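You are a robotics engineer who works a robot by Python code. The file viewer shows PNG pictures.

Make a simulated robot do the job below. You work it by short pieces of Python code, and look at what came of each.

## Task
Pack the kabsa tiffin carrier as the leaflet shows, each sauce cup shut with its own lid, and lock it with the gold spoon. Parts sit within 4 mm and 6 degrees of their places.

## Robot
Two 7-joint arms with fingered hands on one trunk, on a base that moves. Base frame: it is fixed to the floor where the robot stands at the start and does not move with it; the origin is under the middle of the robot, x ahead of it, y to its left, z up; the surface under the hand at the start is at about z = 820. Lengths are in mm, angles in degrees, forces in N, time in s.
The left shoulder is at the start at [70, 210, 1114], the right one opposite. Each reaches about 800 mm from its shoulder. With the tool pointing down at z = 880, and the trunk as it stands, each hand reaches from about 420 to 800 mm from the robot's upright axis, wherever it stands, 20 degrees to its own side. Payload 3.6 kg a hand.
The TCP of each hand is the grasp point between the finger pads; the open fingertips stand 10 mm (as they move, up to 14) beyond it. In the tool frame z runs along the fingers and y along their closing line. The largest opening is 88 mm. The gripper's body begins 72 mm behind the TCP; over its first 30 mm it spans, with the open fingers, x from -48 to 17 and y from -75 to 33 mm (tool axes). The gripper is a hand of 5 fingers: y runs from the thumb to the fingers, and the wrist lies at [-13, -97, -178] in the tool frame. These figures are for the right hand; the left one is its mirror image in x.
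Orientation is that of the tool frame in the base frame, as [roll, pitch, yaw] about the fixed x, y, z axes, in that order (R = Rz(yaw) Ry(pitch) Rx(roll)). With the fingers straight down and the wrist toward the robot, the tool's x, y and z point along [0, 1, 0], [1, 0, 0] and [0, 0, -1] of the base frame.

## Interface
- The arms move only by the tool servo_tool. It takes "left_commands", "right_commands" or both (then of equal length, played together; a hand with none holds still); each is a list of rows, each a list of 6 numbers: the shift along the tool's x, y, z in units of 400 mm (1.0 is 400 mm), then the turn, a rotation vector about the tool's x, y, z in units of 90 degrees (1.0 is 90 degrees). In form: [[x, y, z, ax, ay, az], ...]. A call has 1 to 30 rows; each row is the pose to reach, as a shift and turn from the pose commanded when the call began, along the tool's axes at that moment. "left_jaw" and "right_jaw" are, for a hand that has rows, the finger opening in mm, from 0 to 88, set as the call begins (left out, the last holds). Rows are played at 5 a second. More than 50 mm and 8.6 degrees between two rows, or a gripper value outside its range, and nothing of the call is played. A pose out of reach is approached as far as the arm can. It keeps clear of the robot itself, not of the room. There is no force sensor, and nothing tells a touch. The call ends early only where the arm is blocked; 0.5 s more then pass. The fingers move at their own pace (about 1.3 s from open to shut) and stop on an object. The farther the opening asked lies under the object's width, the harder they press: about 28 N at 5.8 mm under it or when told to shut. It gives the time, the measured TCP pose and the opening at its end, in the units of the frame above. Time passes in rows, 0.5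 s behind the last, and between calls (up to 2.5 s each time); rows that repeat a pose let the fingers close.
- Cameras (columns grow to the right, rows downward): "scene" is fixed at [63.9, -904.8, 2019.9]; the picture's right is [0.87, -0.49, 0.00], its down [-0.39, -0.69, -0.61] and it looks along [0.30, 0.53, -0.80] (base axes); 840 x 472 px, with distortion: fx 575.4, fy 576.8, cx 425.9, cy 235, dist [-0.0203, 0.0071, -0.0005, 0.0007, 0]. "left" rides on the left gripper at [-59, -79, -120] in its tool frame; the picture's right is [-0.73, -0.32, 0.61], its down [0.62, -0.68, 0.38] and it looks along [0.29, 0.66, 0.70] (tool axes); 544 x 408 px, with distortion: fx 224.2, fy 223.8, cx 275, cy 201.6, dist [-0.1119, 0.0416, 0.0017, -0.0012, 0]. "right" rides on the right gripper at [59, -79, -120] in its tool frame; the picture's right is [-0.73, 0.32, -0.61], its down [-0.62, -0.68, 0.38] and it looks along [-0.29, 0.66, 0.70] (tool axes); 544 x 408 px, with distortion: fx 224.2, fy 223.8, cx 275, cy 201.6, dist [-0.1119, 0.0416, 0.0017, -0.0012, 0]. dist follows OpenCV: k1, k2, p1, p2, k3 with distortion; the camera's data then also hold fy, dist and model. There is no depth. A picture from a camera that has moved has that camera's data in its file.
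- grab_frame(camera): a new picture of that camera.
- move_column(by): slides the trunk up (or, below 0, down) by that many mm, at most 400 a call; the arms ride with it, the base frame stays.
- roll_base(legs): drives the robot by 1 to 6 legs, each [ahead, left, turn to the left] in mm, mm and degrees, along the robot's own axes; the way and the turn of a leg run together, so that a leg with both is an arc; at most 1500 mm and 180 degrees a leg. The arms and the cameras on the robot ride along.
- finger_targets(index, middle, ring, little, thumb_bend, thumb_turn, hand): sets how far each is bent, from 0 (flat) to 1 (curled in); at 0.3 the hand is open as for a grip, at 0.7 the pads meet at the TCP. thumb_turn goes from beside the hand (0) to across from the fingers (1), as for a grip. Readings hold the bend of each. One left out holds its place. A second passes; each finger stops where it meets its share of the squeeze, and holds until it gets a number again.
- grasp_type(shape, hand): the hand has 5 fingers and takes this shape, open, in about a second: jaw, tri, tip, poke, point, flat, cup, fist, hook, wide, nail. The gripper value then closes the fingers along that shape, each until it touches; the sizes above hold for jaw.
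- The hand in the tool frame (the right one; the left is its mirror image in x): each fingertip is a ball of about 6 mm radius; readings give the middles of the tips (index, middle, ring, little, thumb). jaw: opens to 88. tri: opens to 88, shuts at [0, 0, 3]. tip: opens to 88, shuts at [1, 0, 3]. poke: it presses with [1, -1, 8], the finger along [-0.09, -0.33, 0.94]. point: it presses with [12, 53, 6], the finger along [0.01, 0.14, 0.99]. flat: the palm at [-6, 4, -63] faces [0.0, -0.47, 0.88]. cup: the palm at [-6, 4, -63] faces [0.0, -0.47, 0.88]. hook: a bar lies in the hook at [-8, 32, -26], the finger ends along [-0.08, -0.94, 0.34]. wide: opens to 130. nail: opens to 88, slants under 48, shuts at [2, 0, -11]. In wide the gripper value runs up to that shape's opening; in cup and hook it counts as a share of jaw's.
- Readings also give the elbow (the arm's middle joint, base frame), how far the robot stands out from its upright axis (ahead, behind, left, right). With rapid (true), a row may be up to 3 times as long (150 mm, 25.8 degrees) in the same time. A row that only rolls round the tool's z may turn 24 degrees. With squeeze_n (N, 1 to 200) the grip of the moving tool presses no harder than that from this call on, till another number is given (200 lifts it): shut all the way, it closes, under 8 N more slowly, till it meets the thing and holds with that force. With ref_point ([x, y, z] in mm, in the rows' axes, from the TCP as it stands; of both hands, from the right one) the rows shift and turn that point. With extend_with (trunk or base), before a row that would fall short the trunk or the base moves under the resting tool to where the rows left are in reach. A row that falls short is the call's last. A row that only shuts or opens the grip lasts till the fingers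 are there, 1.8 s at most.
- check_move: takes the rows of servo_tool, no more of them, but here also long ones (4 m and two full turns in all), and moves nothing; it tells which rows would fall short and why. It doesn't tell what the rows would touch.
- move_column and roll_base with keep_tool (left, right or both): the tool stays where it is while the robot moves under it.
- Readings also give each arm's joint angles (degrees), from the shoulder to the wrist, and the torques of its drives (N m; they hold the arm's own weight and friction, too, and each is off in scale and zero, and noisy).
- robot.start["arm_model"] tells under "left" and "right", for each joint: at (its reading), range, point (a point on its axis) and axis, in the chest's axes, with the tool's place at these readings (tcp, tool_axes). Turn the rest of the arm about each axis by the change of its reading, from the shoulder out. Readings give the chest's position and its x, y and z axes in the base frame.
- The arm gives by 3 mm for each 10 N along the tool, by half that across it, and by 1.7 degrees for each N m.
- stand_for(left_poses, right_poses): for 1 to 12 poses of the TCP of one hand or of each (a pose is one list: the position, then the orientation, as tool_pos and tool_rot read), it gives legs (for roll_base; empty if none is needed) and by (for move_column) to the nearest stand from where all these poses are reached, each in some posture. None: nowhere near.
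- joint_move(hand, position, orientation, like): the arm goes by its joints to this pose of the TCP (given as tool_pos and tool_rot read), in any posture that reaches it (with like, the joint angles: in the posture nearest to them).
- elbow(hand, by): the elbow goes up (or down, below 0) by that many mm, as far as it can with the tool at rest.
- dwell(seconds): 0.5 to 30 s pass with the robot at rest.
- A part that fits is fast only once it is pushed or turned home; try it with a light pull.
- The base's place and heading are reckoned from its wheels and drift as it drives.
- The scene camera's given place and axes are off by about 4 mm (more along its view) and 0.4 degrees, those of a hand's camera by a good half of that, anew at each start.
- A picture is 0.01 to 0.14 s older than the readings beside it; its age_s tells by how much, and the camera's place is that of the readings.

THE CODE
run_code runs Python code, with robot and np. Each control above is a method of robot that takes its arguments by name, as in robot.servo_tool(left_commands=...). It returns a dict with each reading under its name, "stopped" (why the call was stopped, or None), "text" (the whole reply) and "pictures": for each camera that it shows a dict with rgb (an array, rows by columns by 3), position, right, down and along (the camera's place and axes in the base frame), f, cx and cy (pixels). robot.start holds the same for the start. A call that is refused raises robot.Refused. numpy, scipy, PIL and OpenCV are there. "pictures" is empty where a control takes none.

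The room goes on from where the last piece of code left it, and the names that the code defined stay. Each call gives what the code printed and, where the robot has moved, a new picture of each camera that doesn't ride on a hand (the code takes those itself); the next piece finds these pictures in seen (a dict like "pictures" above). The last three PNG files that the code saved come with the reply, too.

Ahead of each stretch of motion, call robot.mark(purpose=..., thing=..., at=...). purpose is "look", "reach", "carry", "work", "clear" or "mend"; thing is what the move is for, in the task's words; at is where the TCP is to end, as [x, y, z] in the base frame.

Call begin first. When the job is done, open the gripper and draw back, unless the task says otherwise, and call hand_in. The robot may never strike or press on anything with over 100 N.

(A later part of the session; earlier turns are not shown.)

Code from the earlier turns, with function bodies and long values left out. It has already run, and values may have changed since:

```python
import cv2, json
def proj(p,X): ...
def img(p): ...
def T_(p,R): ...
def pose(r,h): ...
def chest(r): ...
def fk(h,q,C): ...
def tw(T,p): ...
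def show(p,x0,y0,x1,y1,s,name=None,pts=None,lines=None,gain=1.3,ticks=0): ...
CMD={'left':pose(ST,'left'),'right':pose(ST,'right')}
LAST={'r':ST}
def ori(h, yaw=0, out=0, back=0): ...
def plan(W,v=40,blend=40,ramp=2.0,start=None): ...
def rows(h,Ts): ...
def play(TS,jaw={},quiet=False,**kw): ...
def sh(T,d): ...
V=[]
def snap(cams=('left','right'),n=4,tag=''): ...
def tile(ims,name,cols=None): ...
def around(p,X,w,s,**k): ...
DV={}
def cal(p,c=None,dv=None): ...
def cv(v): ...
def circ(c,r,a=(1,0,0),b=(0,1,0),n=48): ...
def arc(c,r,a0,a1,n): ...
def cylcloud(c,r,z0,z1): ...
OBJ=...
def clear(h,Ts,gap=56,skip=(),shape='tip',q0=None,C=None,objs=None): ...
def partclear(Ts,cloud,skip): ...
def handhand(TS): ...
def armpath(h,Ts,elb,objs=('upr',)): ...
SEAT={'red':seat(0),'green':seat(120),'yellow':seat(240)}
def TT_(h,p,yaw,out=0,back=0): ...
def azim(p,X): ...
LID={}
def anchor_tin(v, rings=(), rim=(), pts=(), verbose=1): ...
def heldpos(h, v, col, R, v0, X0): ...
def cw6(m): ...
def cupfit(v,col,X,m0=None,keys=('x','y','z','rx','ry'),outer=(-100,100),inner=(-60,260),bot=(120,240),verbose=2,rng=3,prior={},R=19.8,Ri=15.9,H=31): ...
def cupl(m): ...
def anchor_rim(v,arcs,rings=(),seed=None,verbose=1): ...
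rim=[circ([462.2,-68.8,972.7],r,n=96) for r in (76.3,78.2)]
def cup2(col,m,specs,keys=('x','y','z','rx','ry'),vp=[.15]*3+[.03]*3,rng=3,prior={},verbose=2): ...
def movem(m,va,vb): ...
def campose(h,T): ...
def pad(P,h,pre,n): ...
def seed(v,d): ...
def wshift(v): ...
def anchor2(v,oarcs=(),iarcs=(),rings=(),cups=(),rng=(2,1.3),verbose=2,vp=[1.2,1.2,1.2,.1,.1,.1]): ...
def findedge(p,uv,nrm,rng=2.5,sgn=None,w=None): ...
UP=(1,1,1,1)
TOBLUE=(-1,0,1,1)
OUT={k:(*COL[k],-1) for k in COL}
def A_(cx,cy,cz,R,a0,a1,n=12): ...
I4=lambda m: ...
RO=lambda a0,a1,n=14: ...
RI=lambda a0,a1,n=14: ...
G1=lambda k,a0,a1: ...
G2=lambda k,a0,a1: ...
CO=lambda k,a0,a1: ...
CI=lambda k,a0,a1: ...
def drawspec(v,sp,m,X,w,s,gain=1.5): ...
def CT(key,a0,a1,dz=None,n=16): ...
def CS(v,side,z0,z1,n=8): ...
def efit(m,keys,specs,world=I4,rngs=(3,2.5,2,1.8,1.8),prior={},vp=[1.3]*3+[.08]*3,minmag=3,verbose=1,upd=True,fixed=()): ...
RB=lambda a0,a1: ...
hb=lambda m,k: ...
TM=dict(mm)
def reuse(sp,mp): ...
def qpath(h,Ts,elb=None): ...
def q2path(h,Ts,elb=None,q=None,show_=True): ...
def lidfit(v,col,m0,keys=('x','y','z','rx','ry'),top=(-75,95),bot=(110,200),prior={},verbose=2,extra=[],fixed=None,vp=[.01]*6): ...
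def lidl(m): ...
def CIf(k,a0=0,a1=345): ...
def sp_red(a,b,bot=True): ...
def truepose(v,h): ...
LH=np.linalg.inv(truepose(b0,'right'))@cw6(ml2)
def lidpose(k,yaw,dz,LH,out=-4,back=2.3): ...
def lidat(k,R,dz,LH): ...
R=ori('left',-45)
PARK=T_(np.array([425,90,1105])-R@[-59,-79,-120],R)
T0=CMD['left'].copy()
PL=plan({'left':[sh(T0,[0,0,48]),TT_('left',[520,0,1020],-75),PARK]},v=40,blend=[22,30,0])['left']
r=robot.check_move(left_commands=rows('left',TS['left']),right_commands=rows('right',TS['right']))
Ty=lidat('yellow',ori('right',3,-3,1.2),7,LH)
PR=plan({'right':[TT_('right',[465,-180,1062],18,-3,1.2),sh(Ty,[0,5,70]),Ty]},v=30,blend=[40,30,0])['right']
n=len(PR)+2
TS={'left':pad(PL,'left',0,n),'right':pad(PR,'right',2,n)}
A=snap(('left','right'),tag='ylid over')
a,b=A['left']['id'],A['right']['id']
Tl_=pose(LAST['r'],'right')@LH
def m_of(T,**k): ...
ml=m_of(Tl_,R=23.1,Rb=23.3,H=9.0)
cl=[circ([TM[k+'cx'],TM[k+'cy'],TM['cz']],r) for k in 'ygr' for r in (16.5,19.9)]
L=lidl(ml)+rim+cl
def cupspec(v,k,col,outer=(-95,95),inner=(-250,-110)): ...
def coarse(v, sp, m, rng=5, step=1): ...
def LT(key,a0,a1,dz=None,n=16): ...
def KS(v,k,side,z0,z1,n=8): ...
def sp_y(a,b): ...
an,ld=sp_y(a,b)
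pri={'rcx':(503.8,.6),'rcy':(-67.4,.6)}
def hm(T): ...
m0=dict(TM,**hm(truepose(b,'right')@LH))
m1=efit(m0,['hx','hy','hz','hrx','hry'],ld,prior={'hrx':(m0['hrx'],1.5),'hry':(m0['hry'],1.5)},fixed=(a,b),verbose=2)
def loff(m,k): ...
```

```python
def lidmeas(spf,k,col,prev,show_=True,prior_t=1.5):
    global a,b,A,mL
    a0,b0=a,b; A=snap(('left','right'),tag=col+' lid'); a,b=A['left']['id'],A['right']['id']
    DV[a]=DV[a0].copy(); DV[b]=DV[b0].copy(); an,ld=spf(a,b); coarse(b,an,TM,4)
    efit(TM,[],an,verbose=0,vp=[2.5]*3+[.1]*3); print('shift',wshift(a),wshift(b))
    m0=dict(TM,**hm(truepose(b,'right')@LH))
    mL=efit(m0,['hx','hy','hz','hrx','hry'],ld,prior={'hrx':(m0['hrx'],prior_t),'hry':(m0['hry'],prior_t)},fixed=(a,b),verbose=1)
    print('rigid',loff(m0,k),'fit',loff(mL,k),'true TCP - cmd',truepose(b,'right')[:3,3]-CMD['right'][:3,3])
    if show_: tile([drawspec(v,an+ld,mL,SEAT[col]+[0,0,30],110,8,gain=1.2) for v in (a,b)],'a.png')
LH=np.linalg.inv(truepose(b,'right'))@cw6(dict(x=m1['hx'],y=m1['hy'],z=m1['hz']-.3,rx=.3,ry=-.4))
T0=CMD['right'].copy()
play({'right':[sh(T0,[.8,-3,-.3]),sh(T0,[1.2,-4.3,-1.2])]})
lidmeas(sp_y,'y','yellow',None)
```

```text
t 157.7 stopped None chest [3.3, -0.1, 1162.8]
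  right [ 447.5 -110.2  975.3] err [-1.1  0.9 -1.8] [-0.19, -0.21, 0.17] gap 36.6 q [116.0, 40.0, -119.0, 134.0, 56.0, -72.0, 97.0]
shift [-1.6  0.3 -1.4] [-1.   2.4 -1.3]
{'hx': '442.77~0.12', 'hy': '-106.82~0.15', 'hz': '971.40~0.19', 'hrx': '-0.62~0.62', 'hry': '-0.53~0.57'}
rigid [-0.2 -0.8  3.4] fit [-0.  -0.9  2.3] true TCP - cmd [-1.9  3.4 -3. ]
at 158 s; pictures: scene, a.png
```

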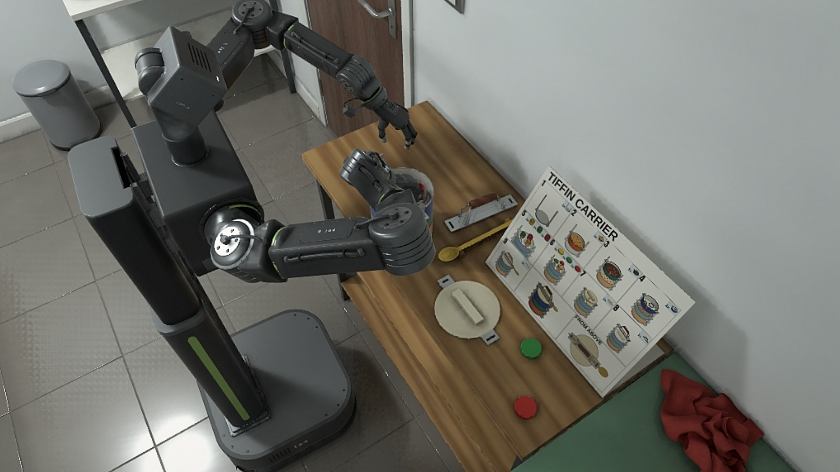

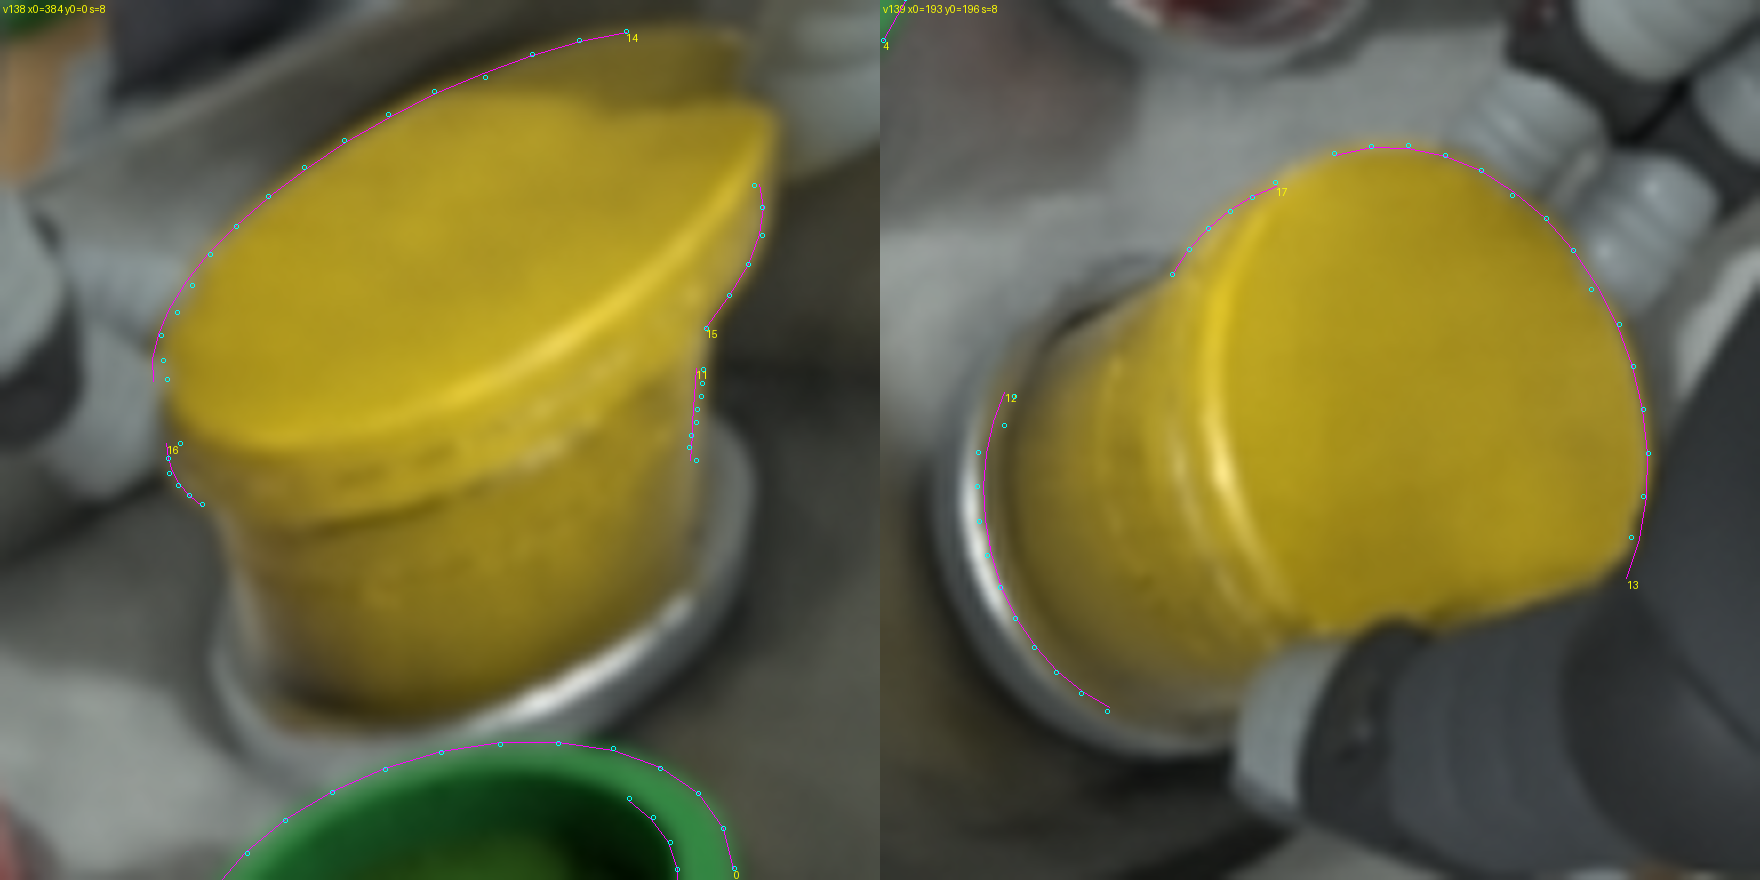

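```python
T0=CMD['right'].copy(); tq0=np.array(LAST['r']['right_joint torques']) if 'right_joint torques' in LAST['r'] else None
print([k for k in LAST['r'] if k.startswith('right')])
robot.mark(purpose='work',thing='yellow lid',at=sh(T0,[0,.7,-9])[:3,3].round(1).tolist())
play({'right':[sh(T0,[0,.7,-z]) for z in (1.5,4,6.5,9)]},jaw={'right':0},squeeze_n=17)
lidmeas(sp_y,'y','yellow',None,prior_t=3)
print(np.round(LAST['r']['right_fingertips'],1).tolist())
```

```text
['right_tool_pos', 'right_tool_rot', 'right_finger_gap', 'right_shape', 'right_bend', 'right_fingertips', 'right_joint angles', 'right_joint torques', 'right_elbow', "right joints allow a turn about the tool's z of"]
t 158.9 stopped None chest [2.8, 0.3, 1162.9]
  right [ 447.7 -109.2  968.9] err [-0.9  1.2  0.8] [-0.19, -0.21, 0.17] gap 34.7 q [114.0, 40.0, -120.0, 134.0, 54.0, -72.0, 98.0]
shift [-0.6  1.1 -1. ] [-1.2  2.3 -0.4]
{'hx': '442.41~0.13', 'hy': '-105.97~0.15', 'hz': '964.98~0.20', 'hrx': '-1.55~0.68', 'hry': '-0.03~0.63'}
rigid [-0.2  0.1 -2.2] fit [-0.5 -0.2 -4.1] true TCP - cmd [-1.9  3.5  0.5]
[[7.4, 21.2, 3.7], [-8.0, 18.6, 2.4], [-20.4, -3.9, -55.4], [-31.1, -4.8, -58.3], [1.0, -30.4, 3.2]]
at 159 s; pictures: scene, a.png
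```

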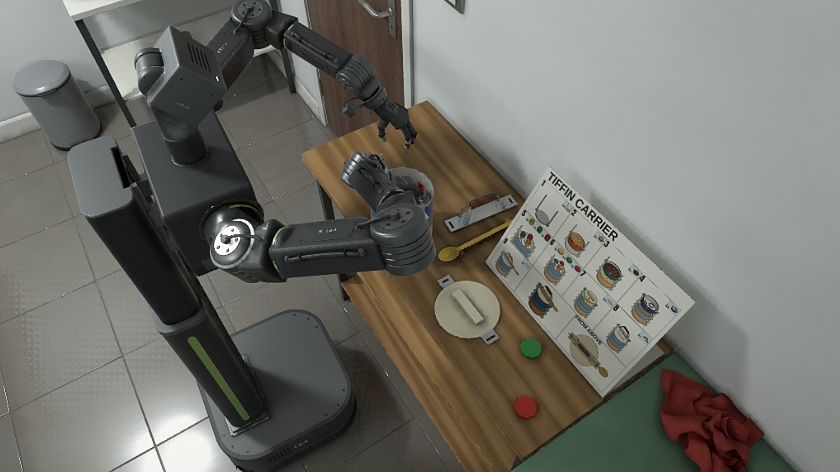

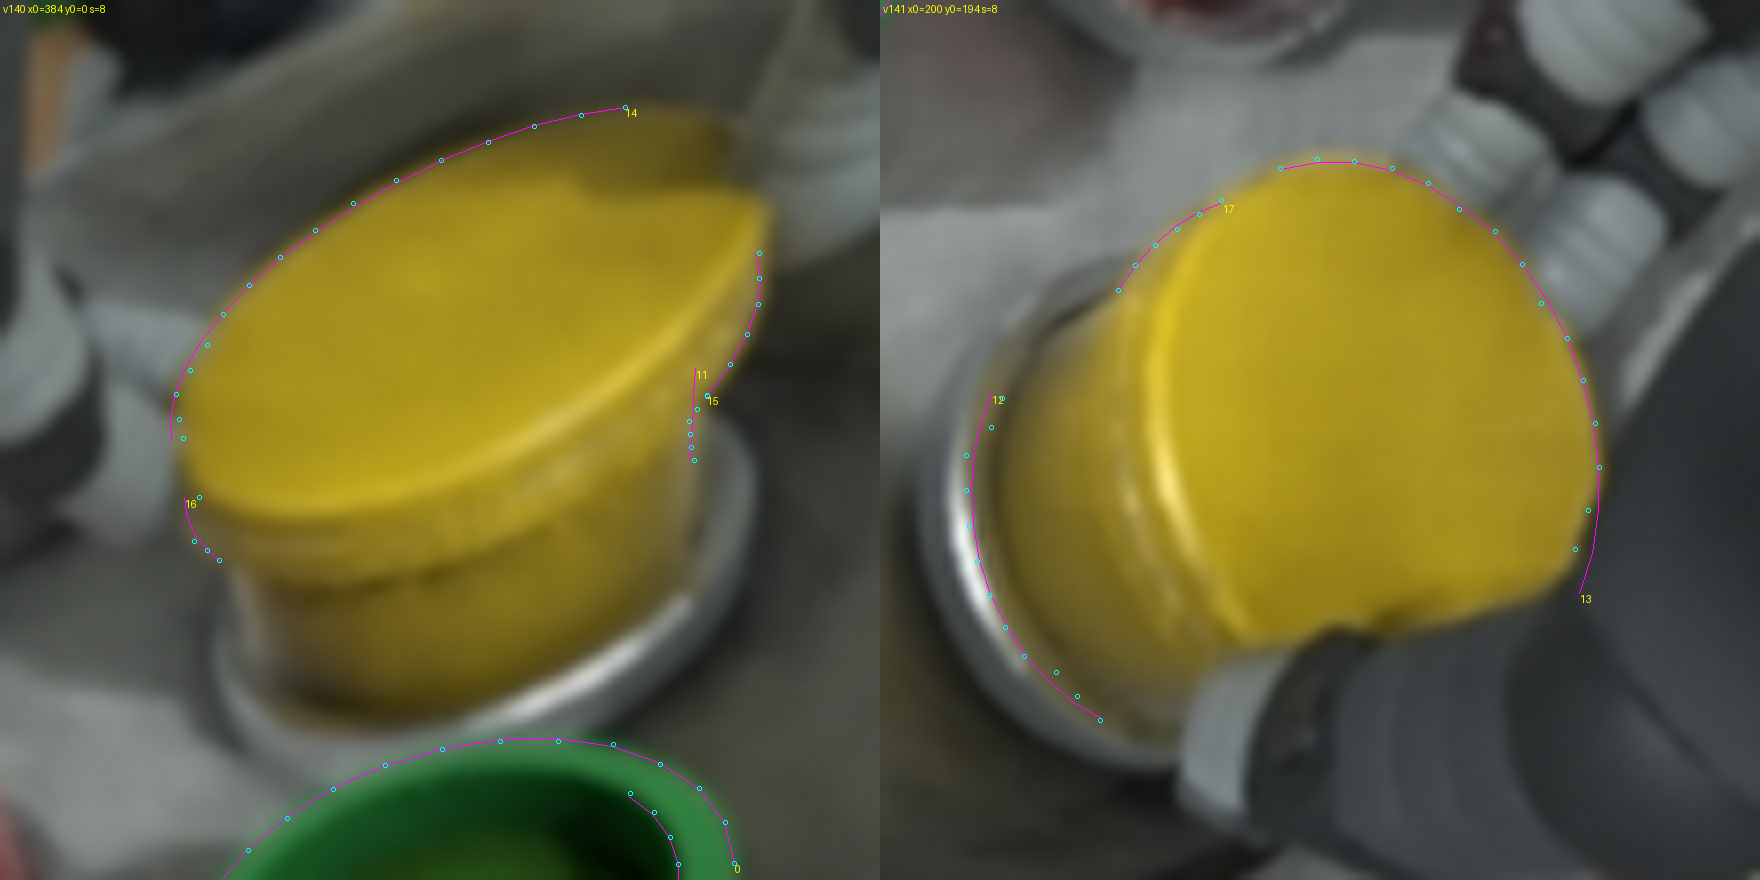

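```python
tq1=np.array(LAST['r']['right_joint torques'])
def jac(h):
    r=LAST['r']; C=chest(r); q=np.array(r[h+'_joint angles']); F0=fk(h,q,C)[0]; J=[]
    for i in range(7):
        d=np.zeros(7); d[i]=.1; F=fk(h,q+d,C)[0]; J.append((F[:3,3]-F0[:3,3])/np.radians(.1)/1000)
    return np.array(J)
def force(h,t0): 
    t=np.array(LAST['r'][h+'_joint torques'])-t0; return np.linalg.lstsq(jac(h),t,rcond=None)[0],np.round(t,1)
print(force('right',tq0))
T1=CMD['right'].copy()
play({'right':[sh(T1,[0,0,-z]) for z in (2.5,5)]})
print(force('right',tq0))
lidmeas(sp_y,'y','yellow',None,prior_t=3)
print(np.round(LAST['r']['right_fingertips'],1).tolist())
```

```text
(array([-1.3,  0.3, -2.3]), array([-0.8, -0.7, -1. ,  0.7,  0.2, -0.1,  0. ]))
t 159.6 stopped None chest [2.3, 1.3, 1162.1]
  right [ 447.4 -109.   966.7] err [-1.2  1.4  3.6] [-0.28, -0.31, 0.08] gap 35.2 q [114.0, 40.0, -120.0, 134.0, 53.0, -72.0, 98.0]
(array([-1.9, -0.6, -6.5]), array([-2.8, -0.2, -2.5,  1.2,  0.7,  0.2, -0.1]))
shift [-0.9  1.5 -0.8] [-1.1  2.6 -1.4]
{'hx': '442.53~0.12', 'hy': '-105.93~0.15', 'hz': '965.08~0.19', 'hrx': '-1.29~0.66', 'hry': '0.57~0.59'}
rigid [-0.6  0.5 -5.4] fit [-0.4 -0.1 -4. ] true TCP - cmd [-2.3  4.   2.3]
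[[7.3, 21.5, 3.0], [-8.0, 18.6, 2.4], [-20.4, -3.9, -55.4], [-31.1, -4.8, -58.3], [-0.1, -31.0, 0.9]]
at 160 s; pictures: scene, a.png
```

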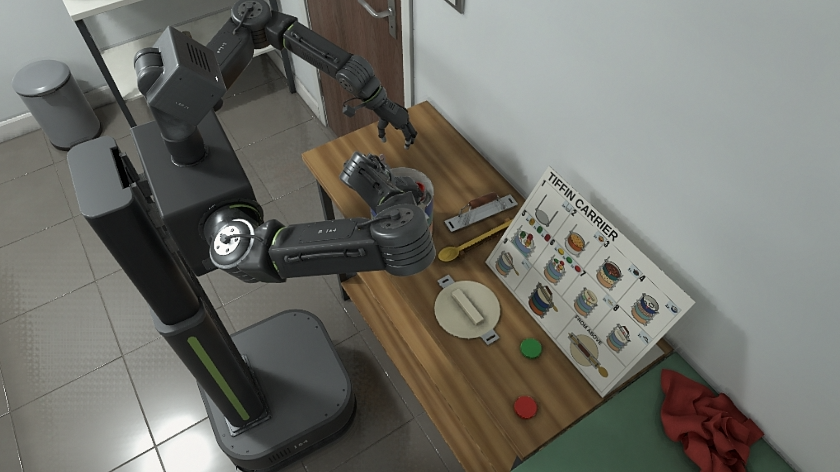

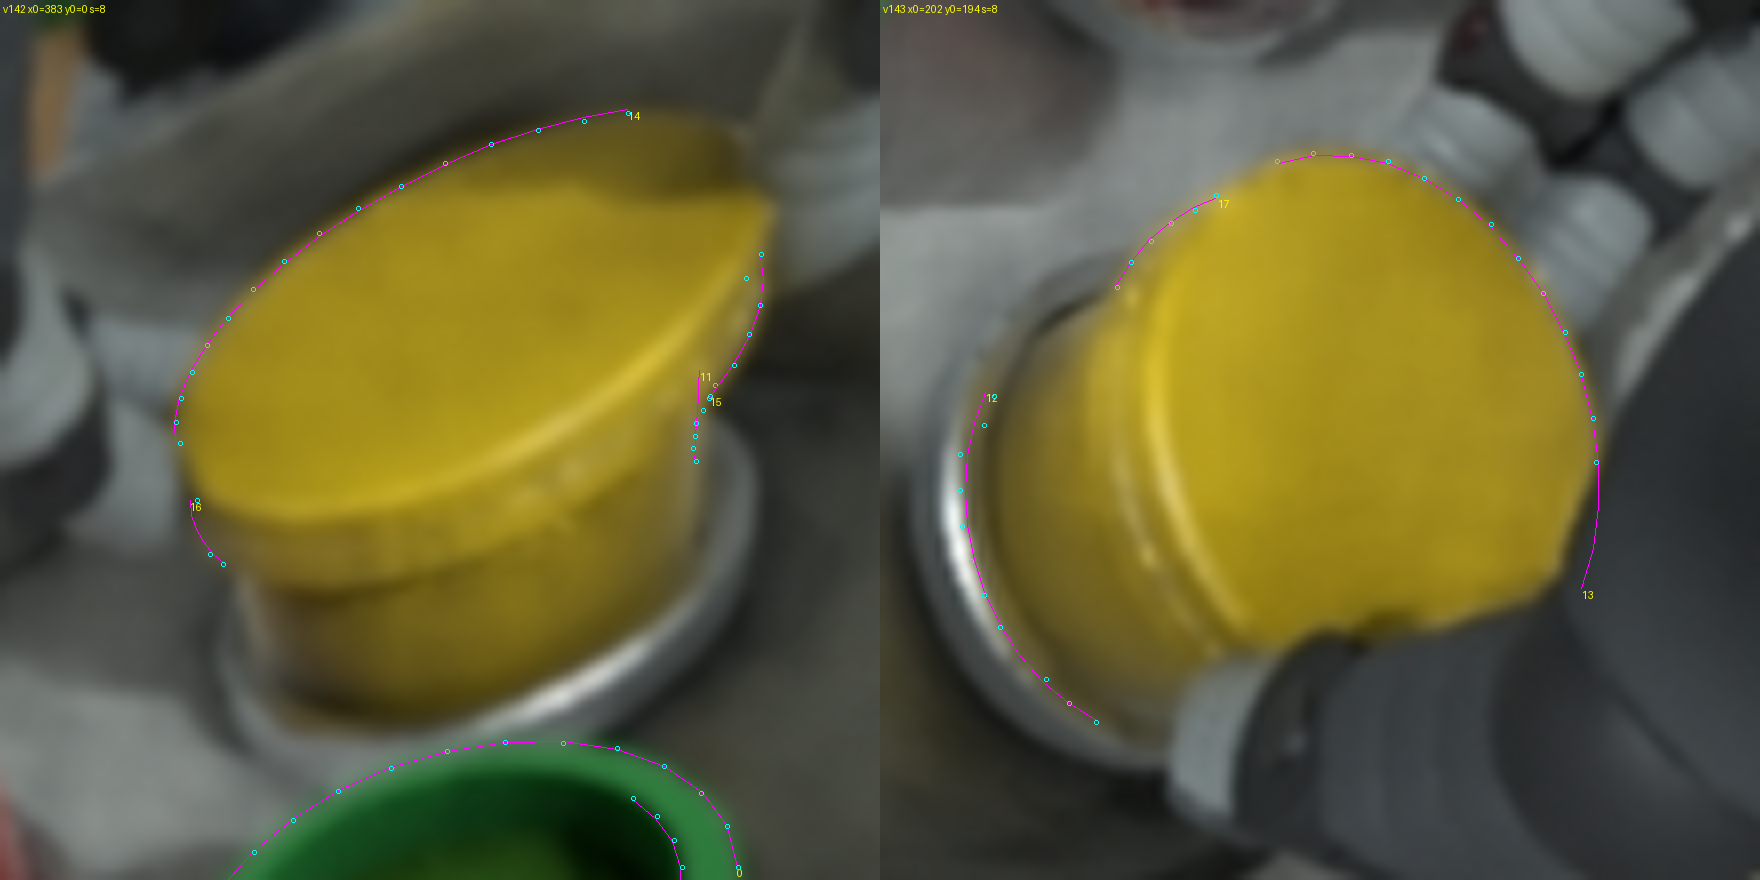

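```python
T2=CMD['right'].copy()
play({'right':[sh(T2,[0,0,-z]) for z in (2,4,6)]},jaw={'right':0},squeeze_n=26)
print(force('right',tq0))
lidmeas(sp_y,'y','yellow',None,prior_t=3)
print(np.round(LAST['r']['right_fingertips'],1).tolist())
```

```text
t 160.9 stopped None chest [1.4, 0.5, 1160.9]
  right [ 447.7 -110.1  960.8] err [-0.9  0.3  3.7] [-0.09, -0.2, 0.07] gap 32.3 q [113.0, 40.0, -120.0, 133.0, 52.0, -72.0, 99.0]
(array([-1.3,  0.6, -9.6]), array([-3.8, -0.7, -3.1,  1.3,  0.8,  0.4, -0.1]))
shift [-1.   1.5 -0.9] [-1.7  2.5 -1.7]
{'hx': '442.72~0.11', 'hy': '-106.82~0.17', 'hz': '963.46~0.22', 'hrx': '6.85~0.72', 'hry': '-3.47~0.69'}
rigid [ -0.8  -0.6 -11.5] fit [ 0.4  0.2 -5.6] true TCP - cmd [-2.5  2.8  2.1]
[[6.7, 20.7, 2.8], [-7.0, 19.4, 2.2], [-20.4, -3.9, -55.4], [-31.1, -4.8, -58.3], [-1.5, -29.9, 1.5]]
at 161 s; pictures: scene, a.png
```

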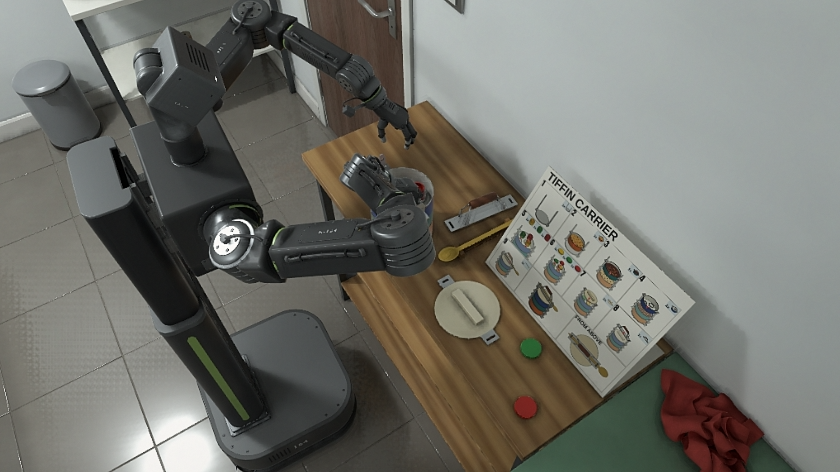

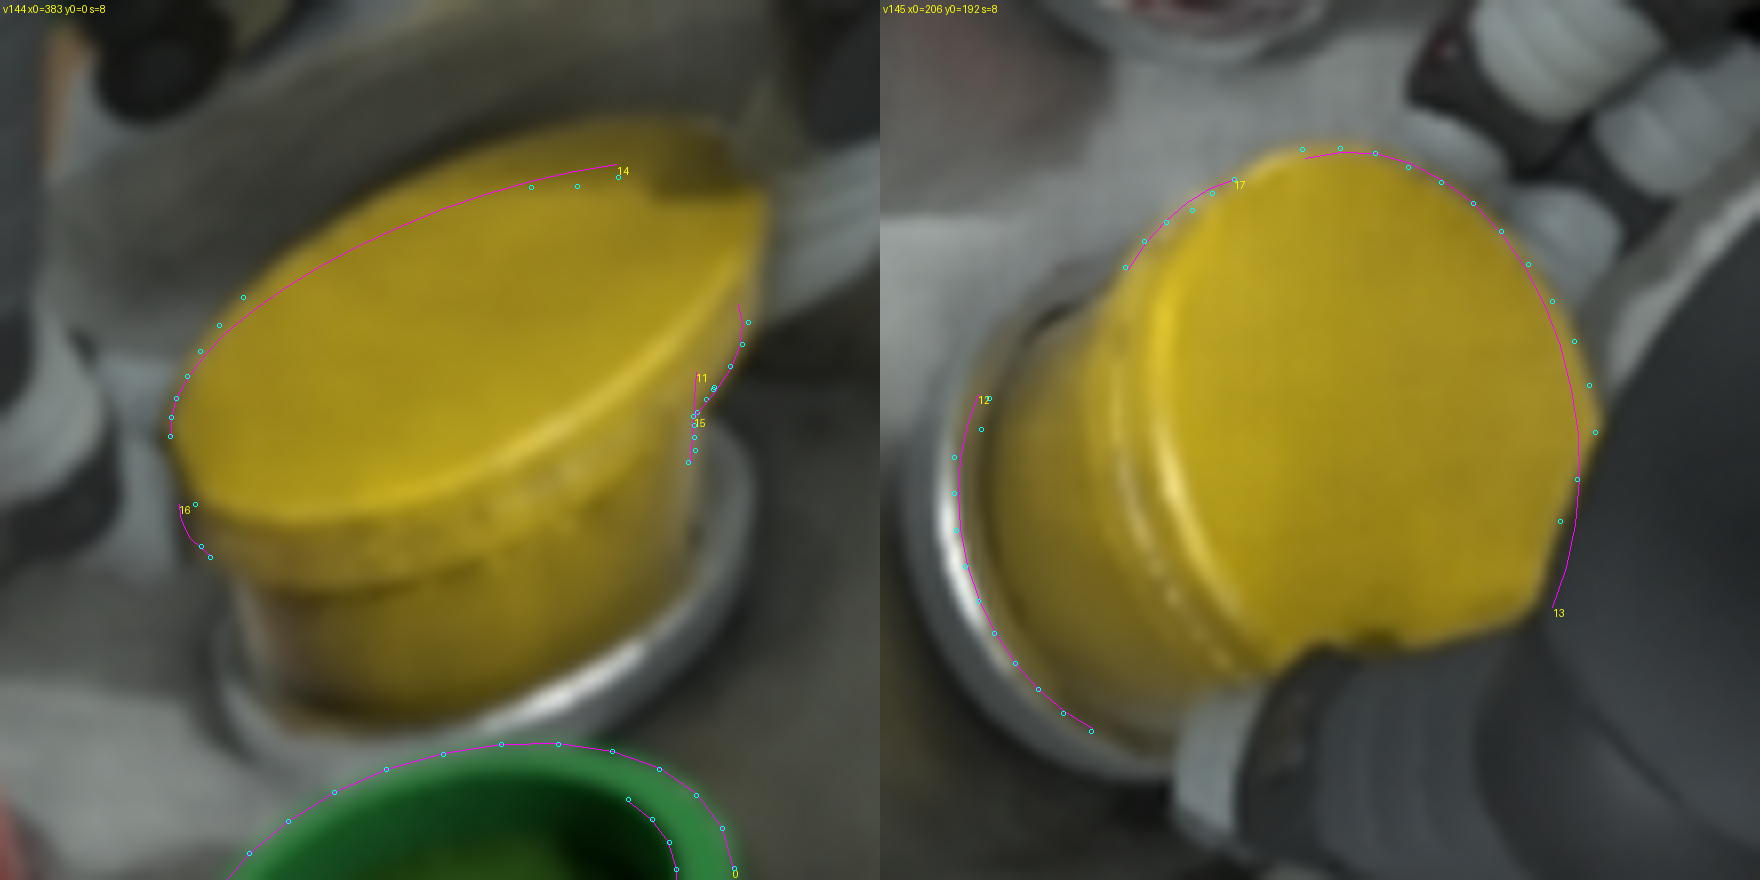

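```python
vp_=(a,b); T3=CMD['right'].copy()
play({'right':[sh(T3,[0,0,z]) for z in (3,6,8.5)]},jaw={'right':0},squeeze_n=14)
A=snap(('left','right'),tag='ylid pull'); a,b=A['left']['id'],A['right']['id']; DV[a]=DV[vp_[0]].copy(); DV[b]=DV[vp_[1]].copy()
print(force('right',tq0))
def fixview(v,u0,v0,w=100,s=8,gain=1.5): return show(cv(v),u0,v0,u0+w,v0+w,s,gain=gain)
tile([fixview(vp_[0],388,5),fixview(a,388,5),fixview(vp_[1],205,200),fixview(b,205,200)],'a.png',2)
```

```text
t 162.1 stopped None chest [3.8, 0.0, 1162.5]
  right [ 446.5 -110.6  963.1] err [-2.1 -0.2 -2.5] [-0.2, -0.01, 0.16] gap 34.0 q [114.0, 40.0, -120.0, 134.0, 53.0, -72.0, 99.0]
(array([-2.2, -0.8,  2.6]), array([ 0.7, -0. ,  0.2,  0.6,  0. , -0.1,  0.1]))
at 162 s; pictures: scene, a.png
```

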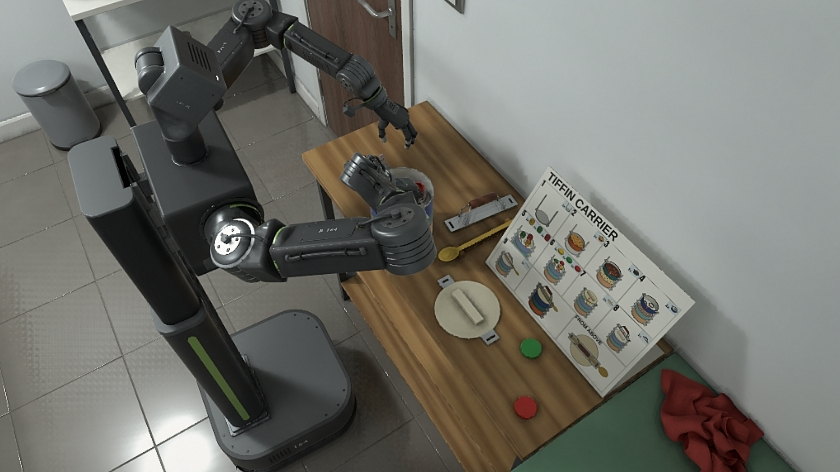

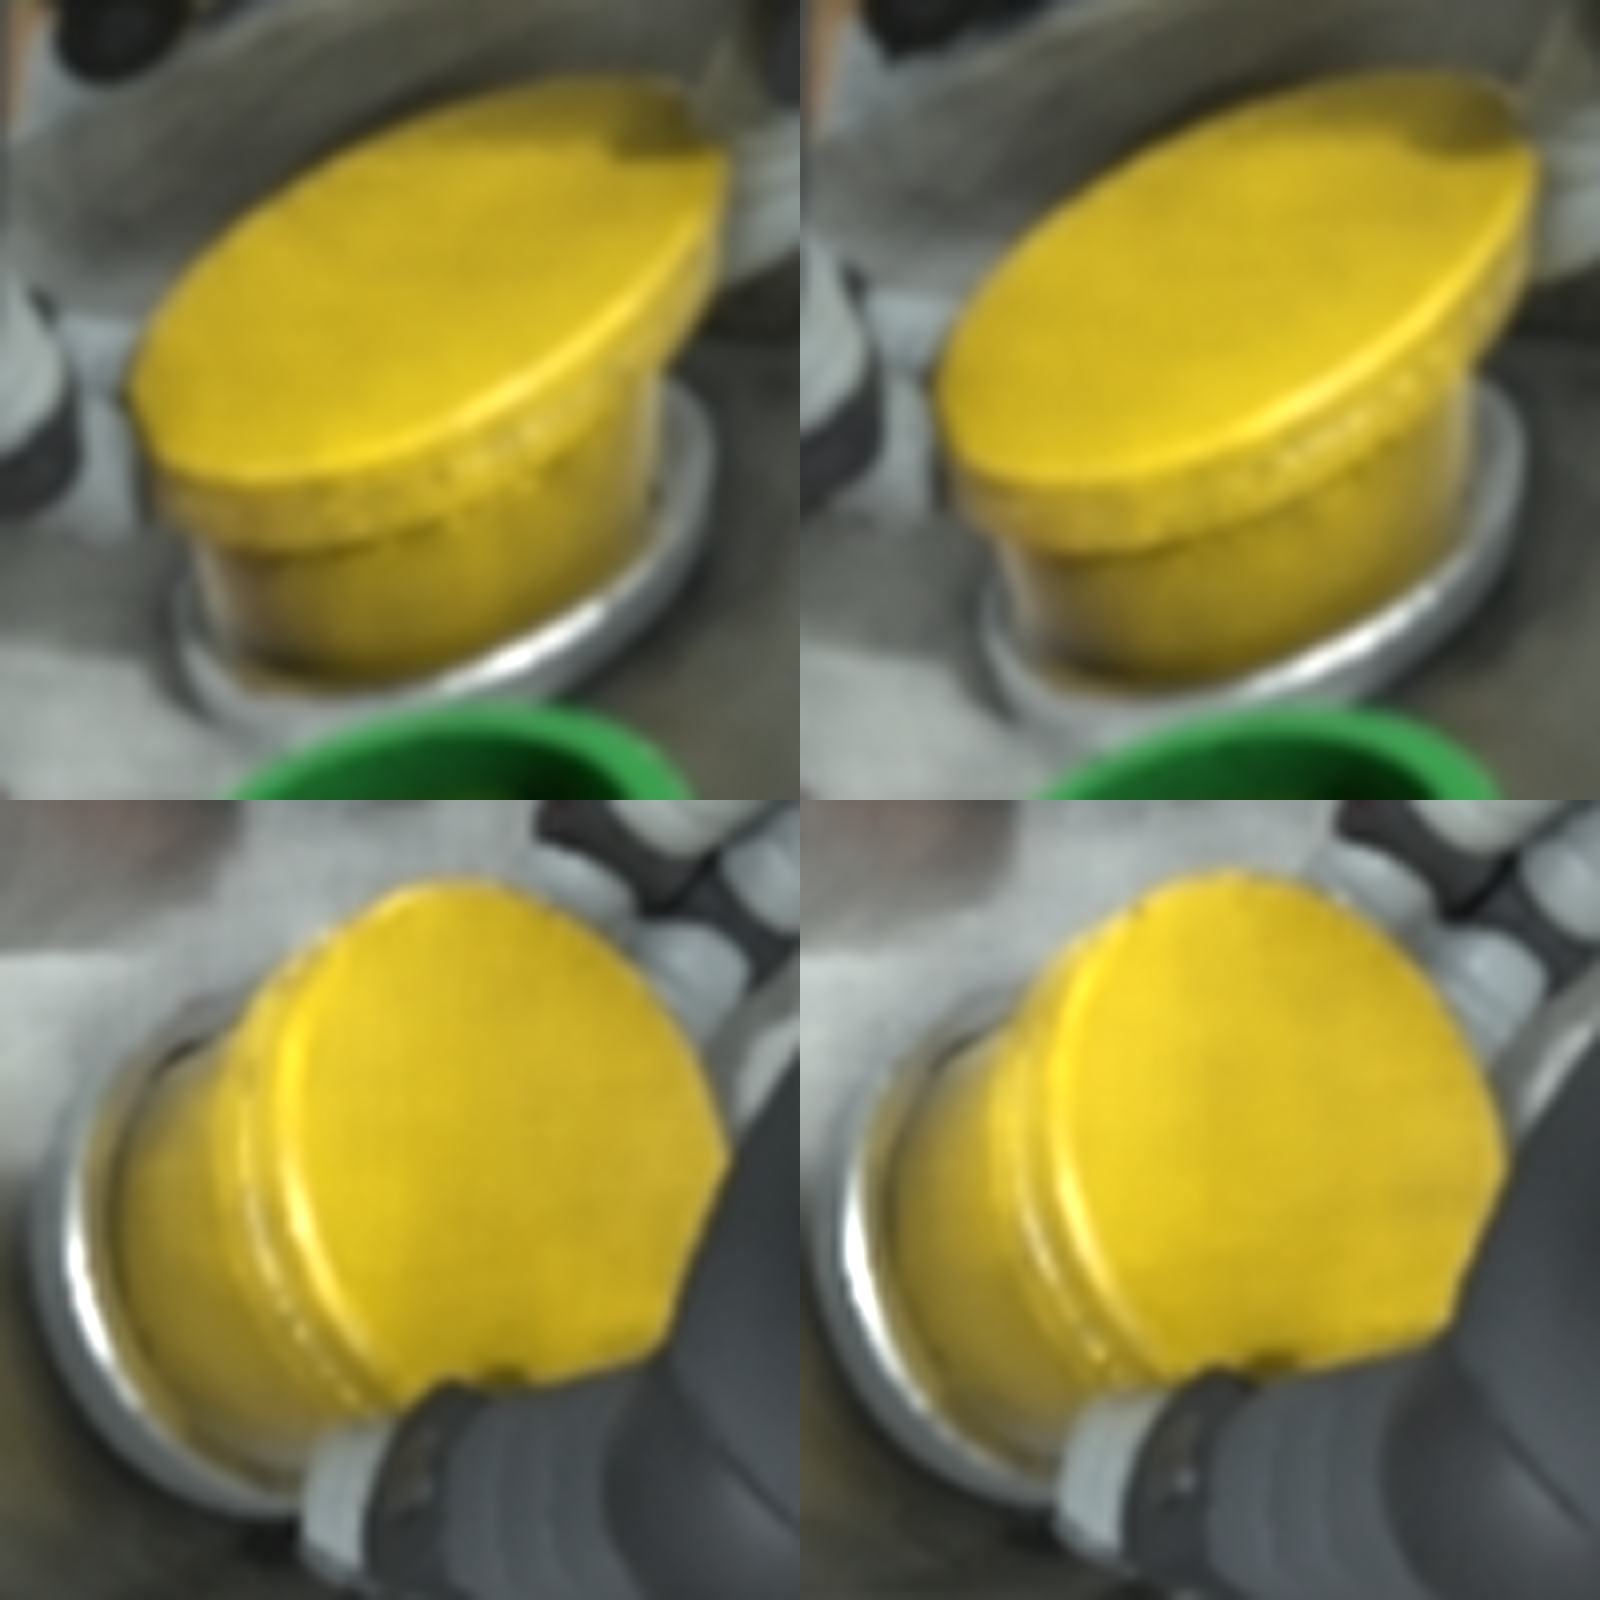

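```python
vp_=(a,b); T4=CMD['right'].copy()
play({'right':[sh(T4,[0,0,z]) for z in (2.5,5)]})
A=snap(('left','right'),tag='ylid pull2'); a,b=A['left']['id'],A['right']['id']; DV[a]=DV[vp_[0]].copy(); DV[b]=DV[vp_[1]].copy()
print(force('right',tq0))
tile([fixview(vp_[0],388,0),fixview(a,388,0),fixview(vp_[1],200,200),fixview(b,200,200)],'a.png',2)
```

```text
t 162.9 stopped None chest [3.7, 0.1, 1162.6]
  right [ 447.2 -109.8  969.4] err [-1.4  0.6 -1.2] [-0.19, -0.21, 0.07] gap 34.4 q [115.0, 40.0, -120.0, 134.0, 54.0, -72.0, 98.0]
(array([-2.7, -1.2,  3.3]), array([ 0.8,  0.2,  0.3,  0.7,  0. , -0.1, -0. ]))
at 163 s; pictures: scene, a.png
```

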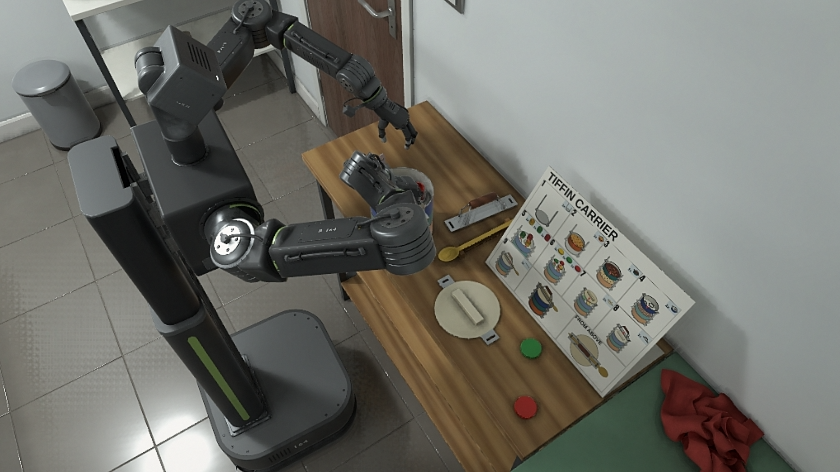

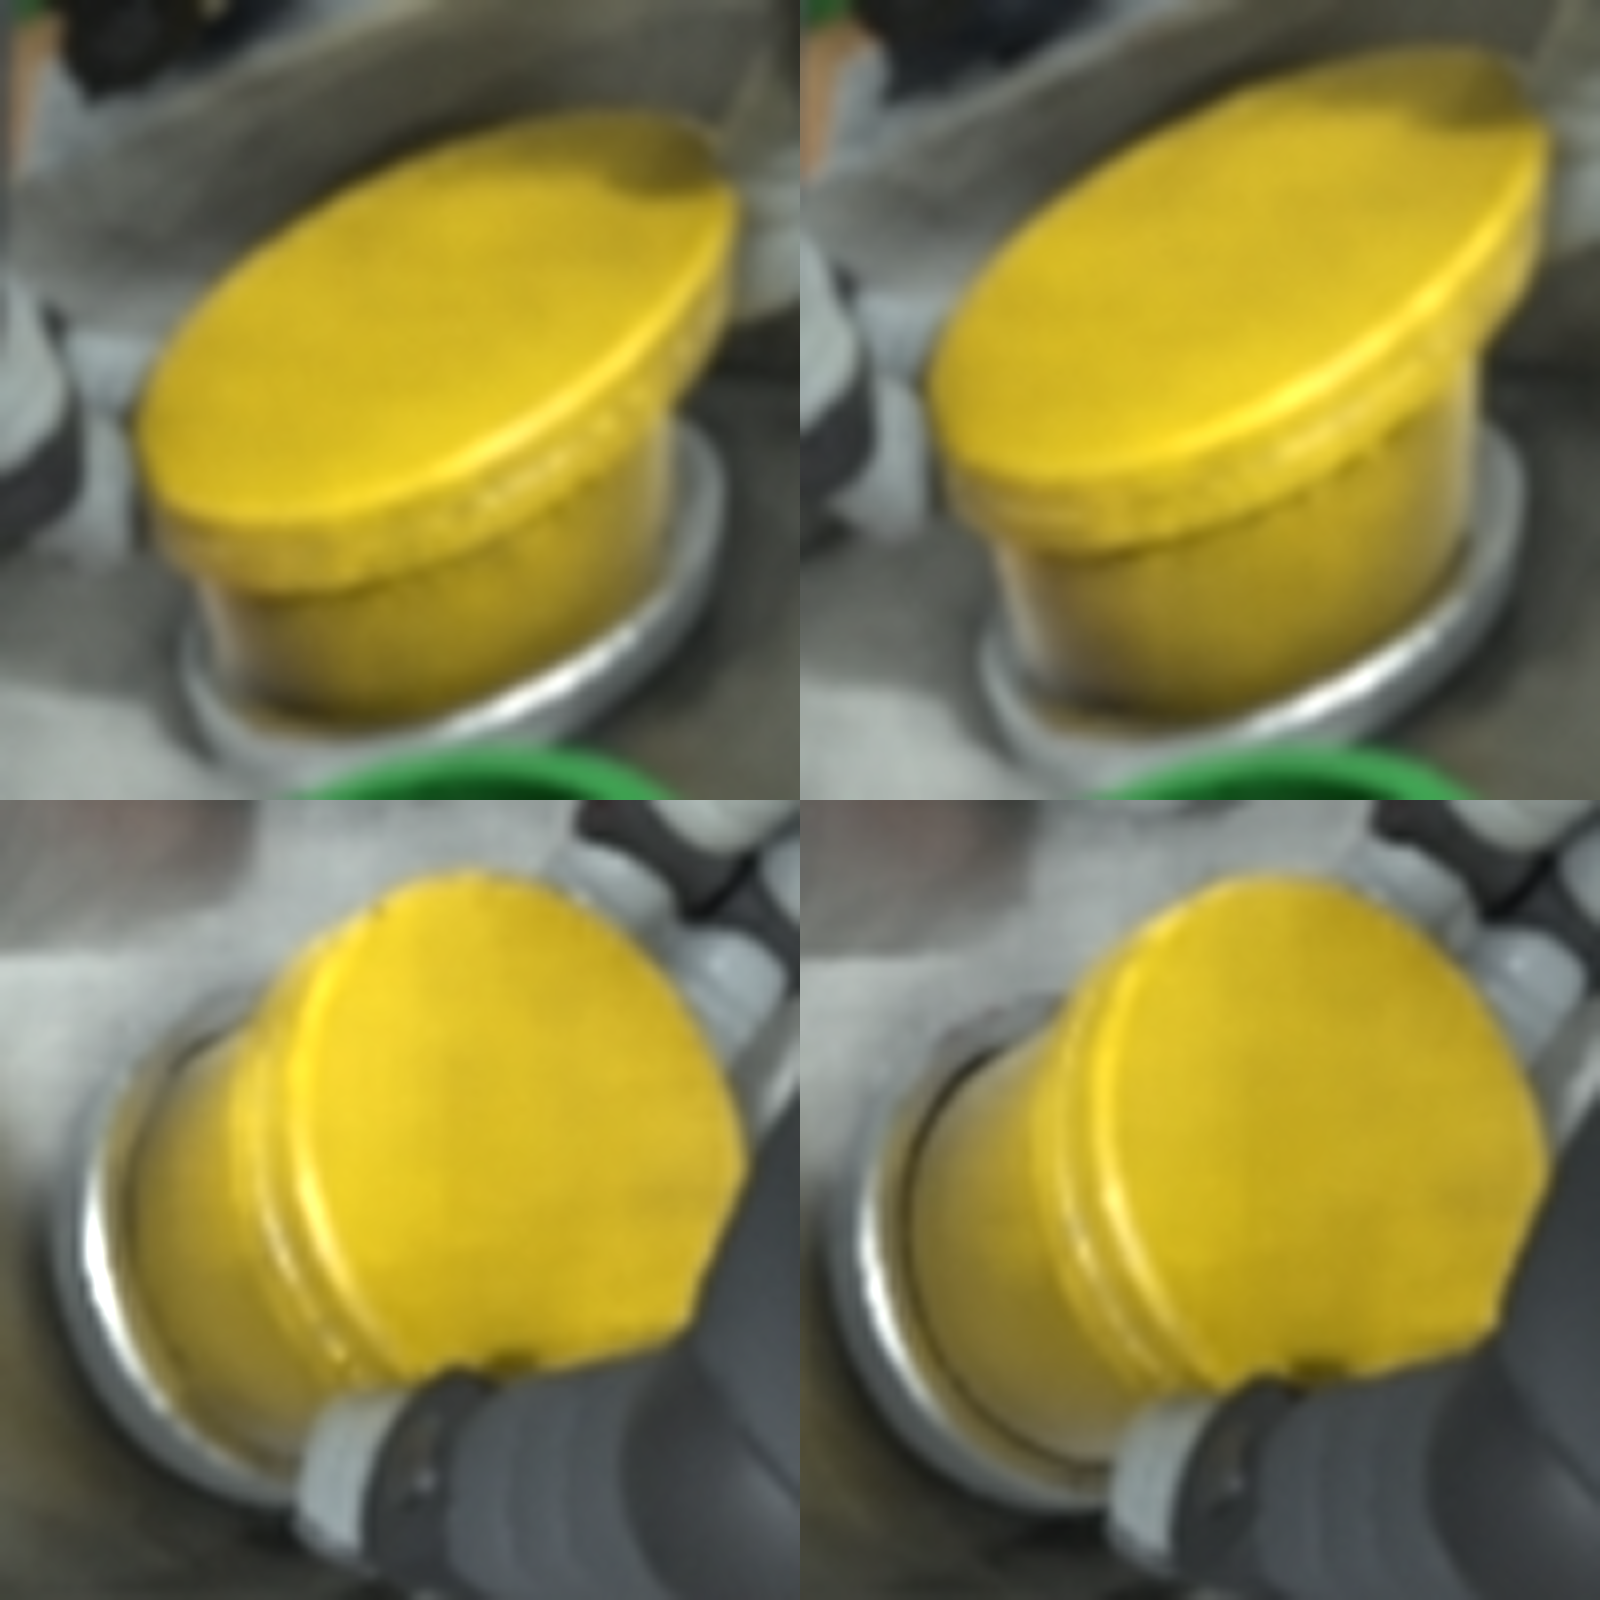

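```python
T5=CMD['right'].copy(); Td=sh(T5,[0,0,-6])
gl=np.array([LID['green']['x'],LID['green']['y']])
WR_=[sh(Td,[0,4,62]),TT_('right',[470,-110,1060],8),TT_('right',[520,-230,1055],15),TT_('right',[545,-440,950],20,-3,1),TT_('right',[*gl,890],20,-3,2),TT_('right',[*gl,865],20,-3,2)]
PR=plan({'right':WR_},v=45,blend=[20,25,60,60,20,0],start={'right':Td})['right']
OBJ['yellow']=np.r_[cylcloud(SEAT['yellow'],19.8,930,956),cylcloud(SEAT['yellow'],23.3,956,965)]
clear('right',[Td]+PR+[sh(PR[-1],[0,0,-35])],gap=56,shape='tri',skip=('yellow',)); q2path('right',PR); armpath('right',PR,1085,('upr','leaf'))
r=robot.check_move(right_commands=rows('right',PR)); print(r['text'][:60]); assert r['text'].startswith('every')
play({'right':[sh(T5,[0,0,-3]),Td]})
A=snap(('left',),tag='ylid down'); a1=A['left']['id']; DV[a1]=DV[a].copy()
tile([fixview(vp_[0],388,0),fixview(a1,388,0)],'a.png',2)
```

```text
right 4:thumb/blue 6:thumb/blue 24:curl/upr . . . . . . . . . . . . . 16:middle/leaf
40/m9 41/m9 44/m12 51/m17 57/m20 63/m23 67/m26 71/m29 74/m28 76/m27 77/m27 76/m28 74/m30 72/m33 71/m33 end [89, 71, -114, 67, 126, -33, -45]
right 1085 128 155 180 180 181 187 195 207 224 248 246 232 217 202 197
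every row is in reach
right fingertips at the last pose, as 
t 163.6 stopped None chest [3.8, 0.0, 1162.6]
  right [ 447.2 -109.5  963.8] err [-1.4  0.9 -0.8] [-0.2, -0.11, -0.03] gap 34.4 q [114.0, 40.0, -120.0, 134.0, 53.0, -72.0, 99.0]
at 164 s; pictures: scene, a.png
```

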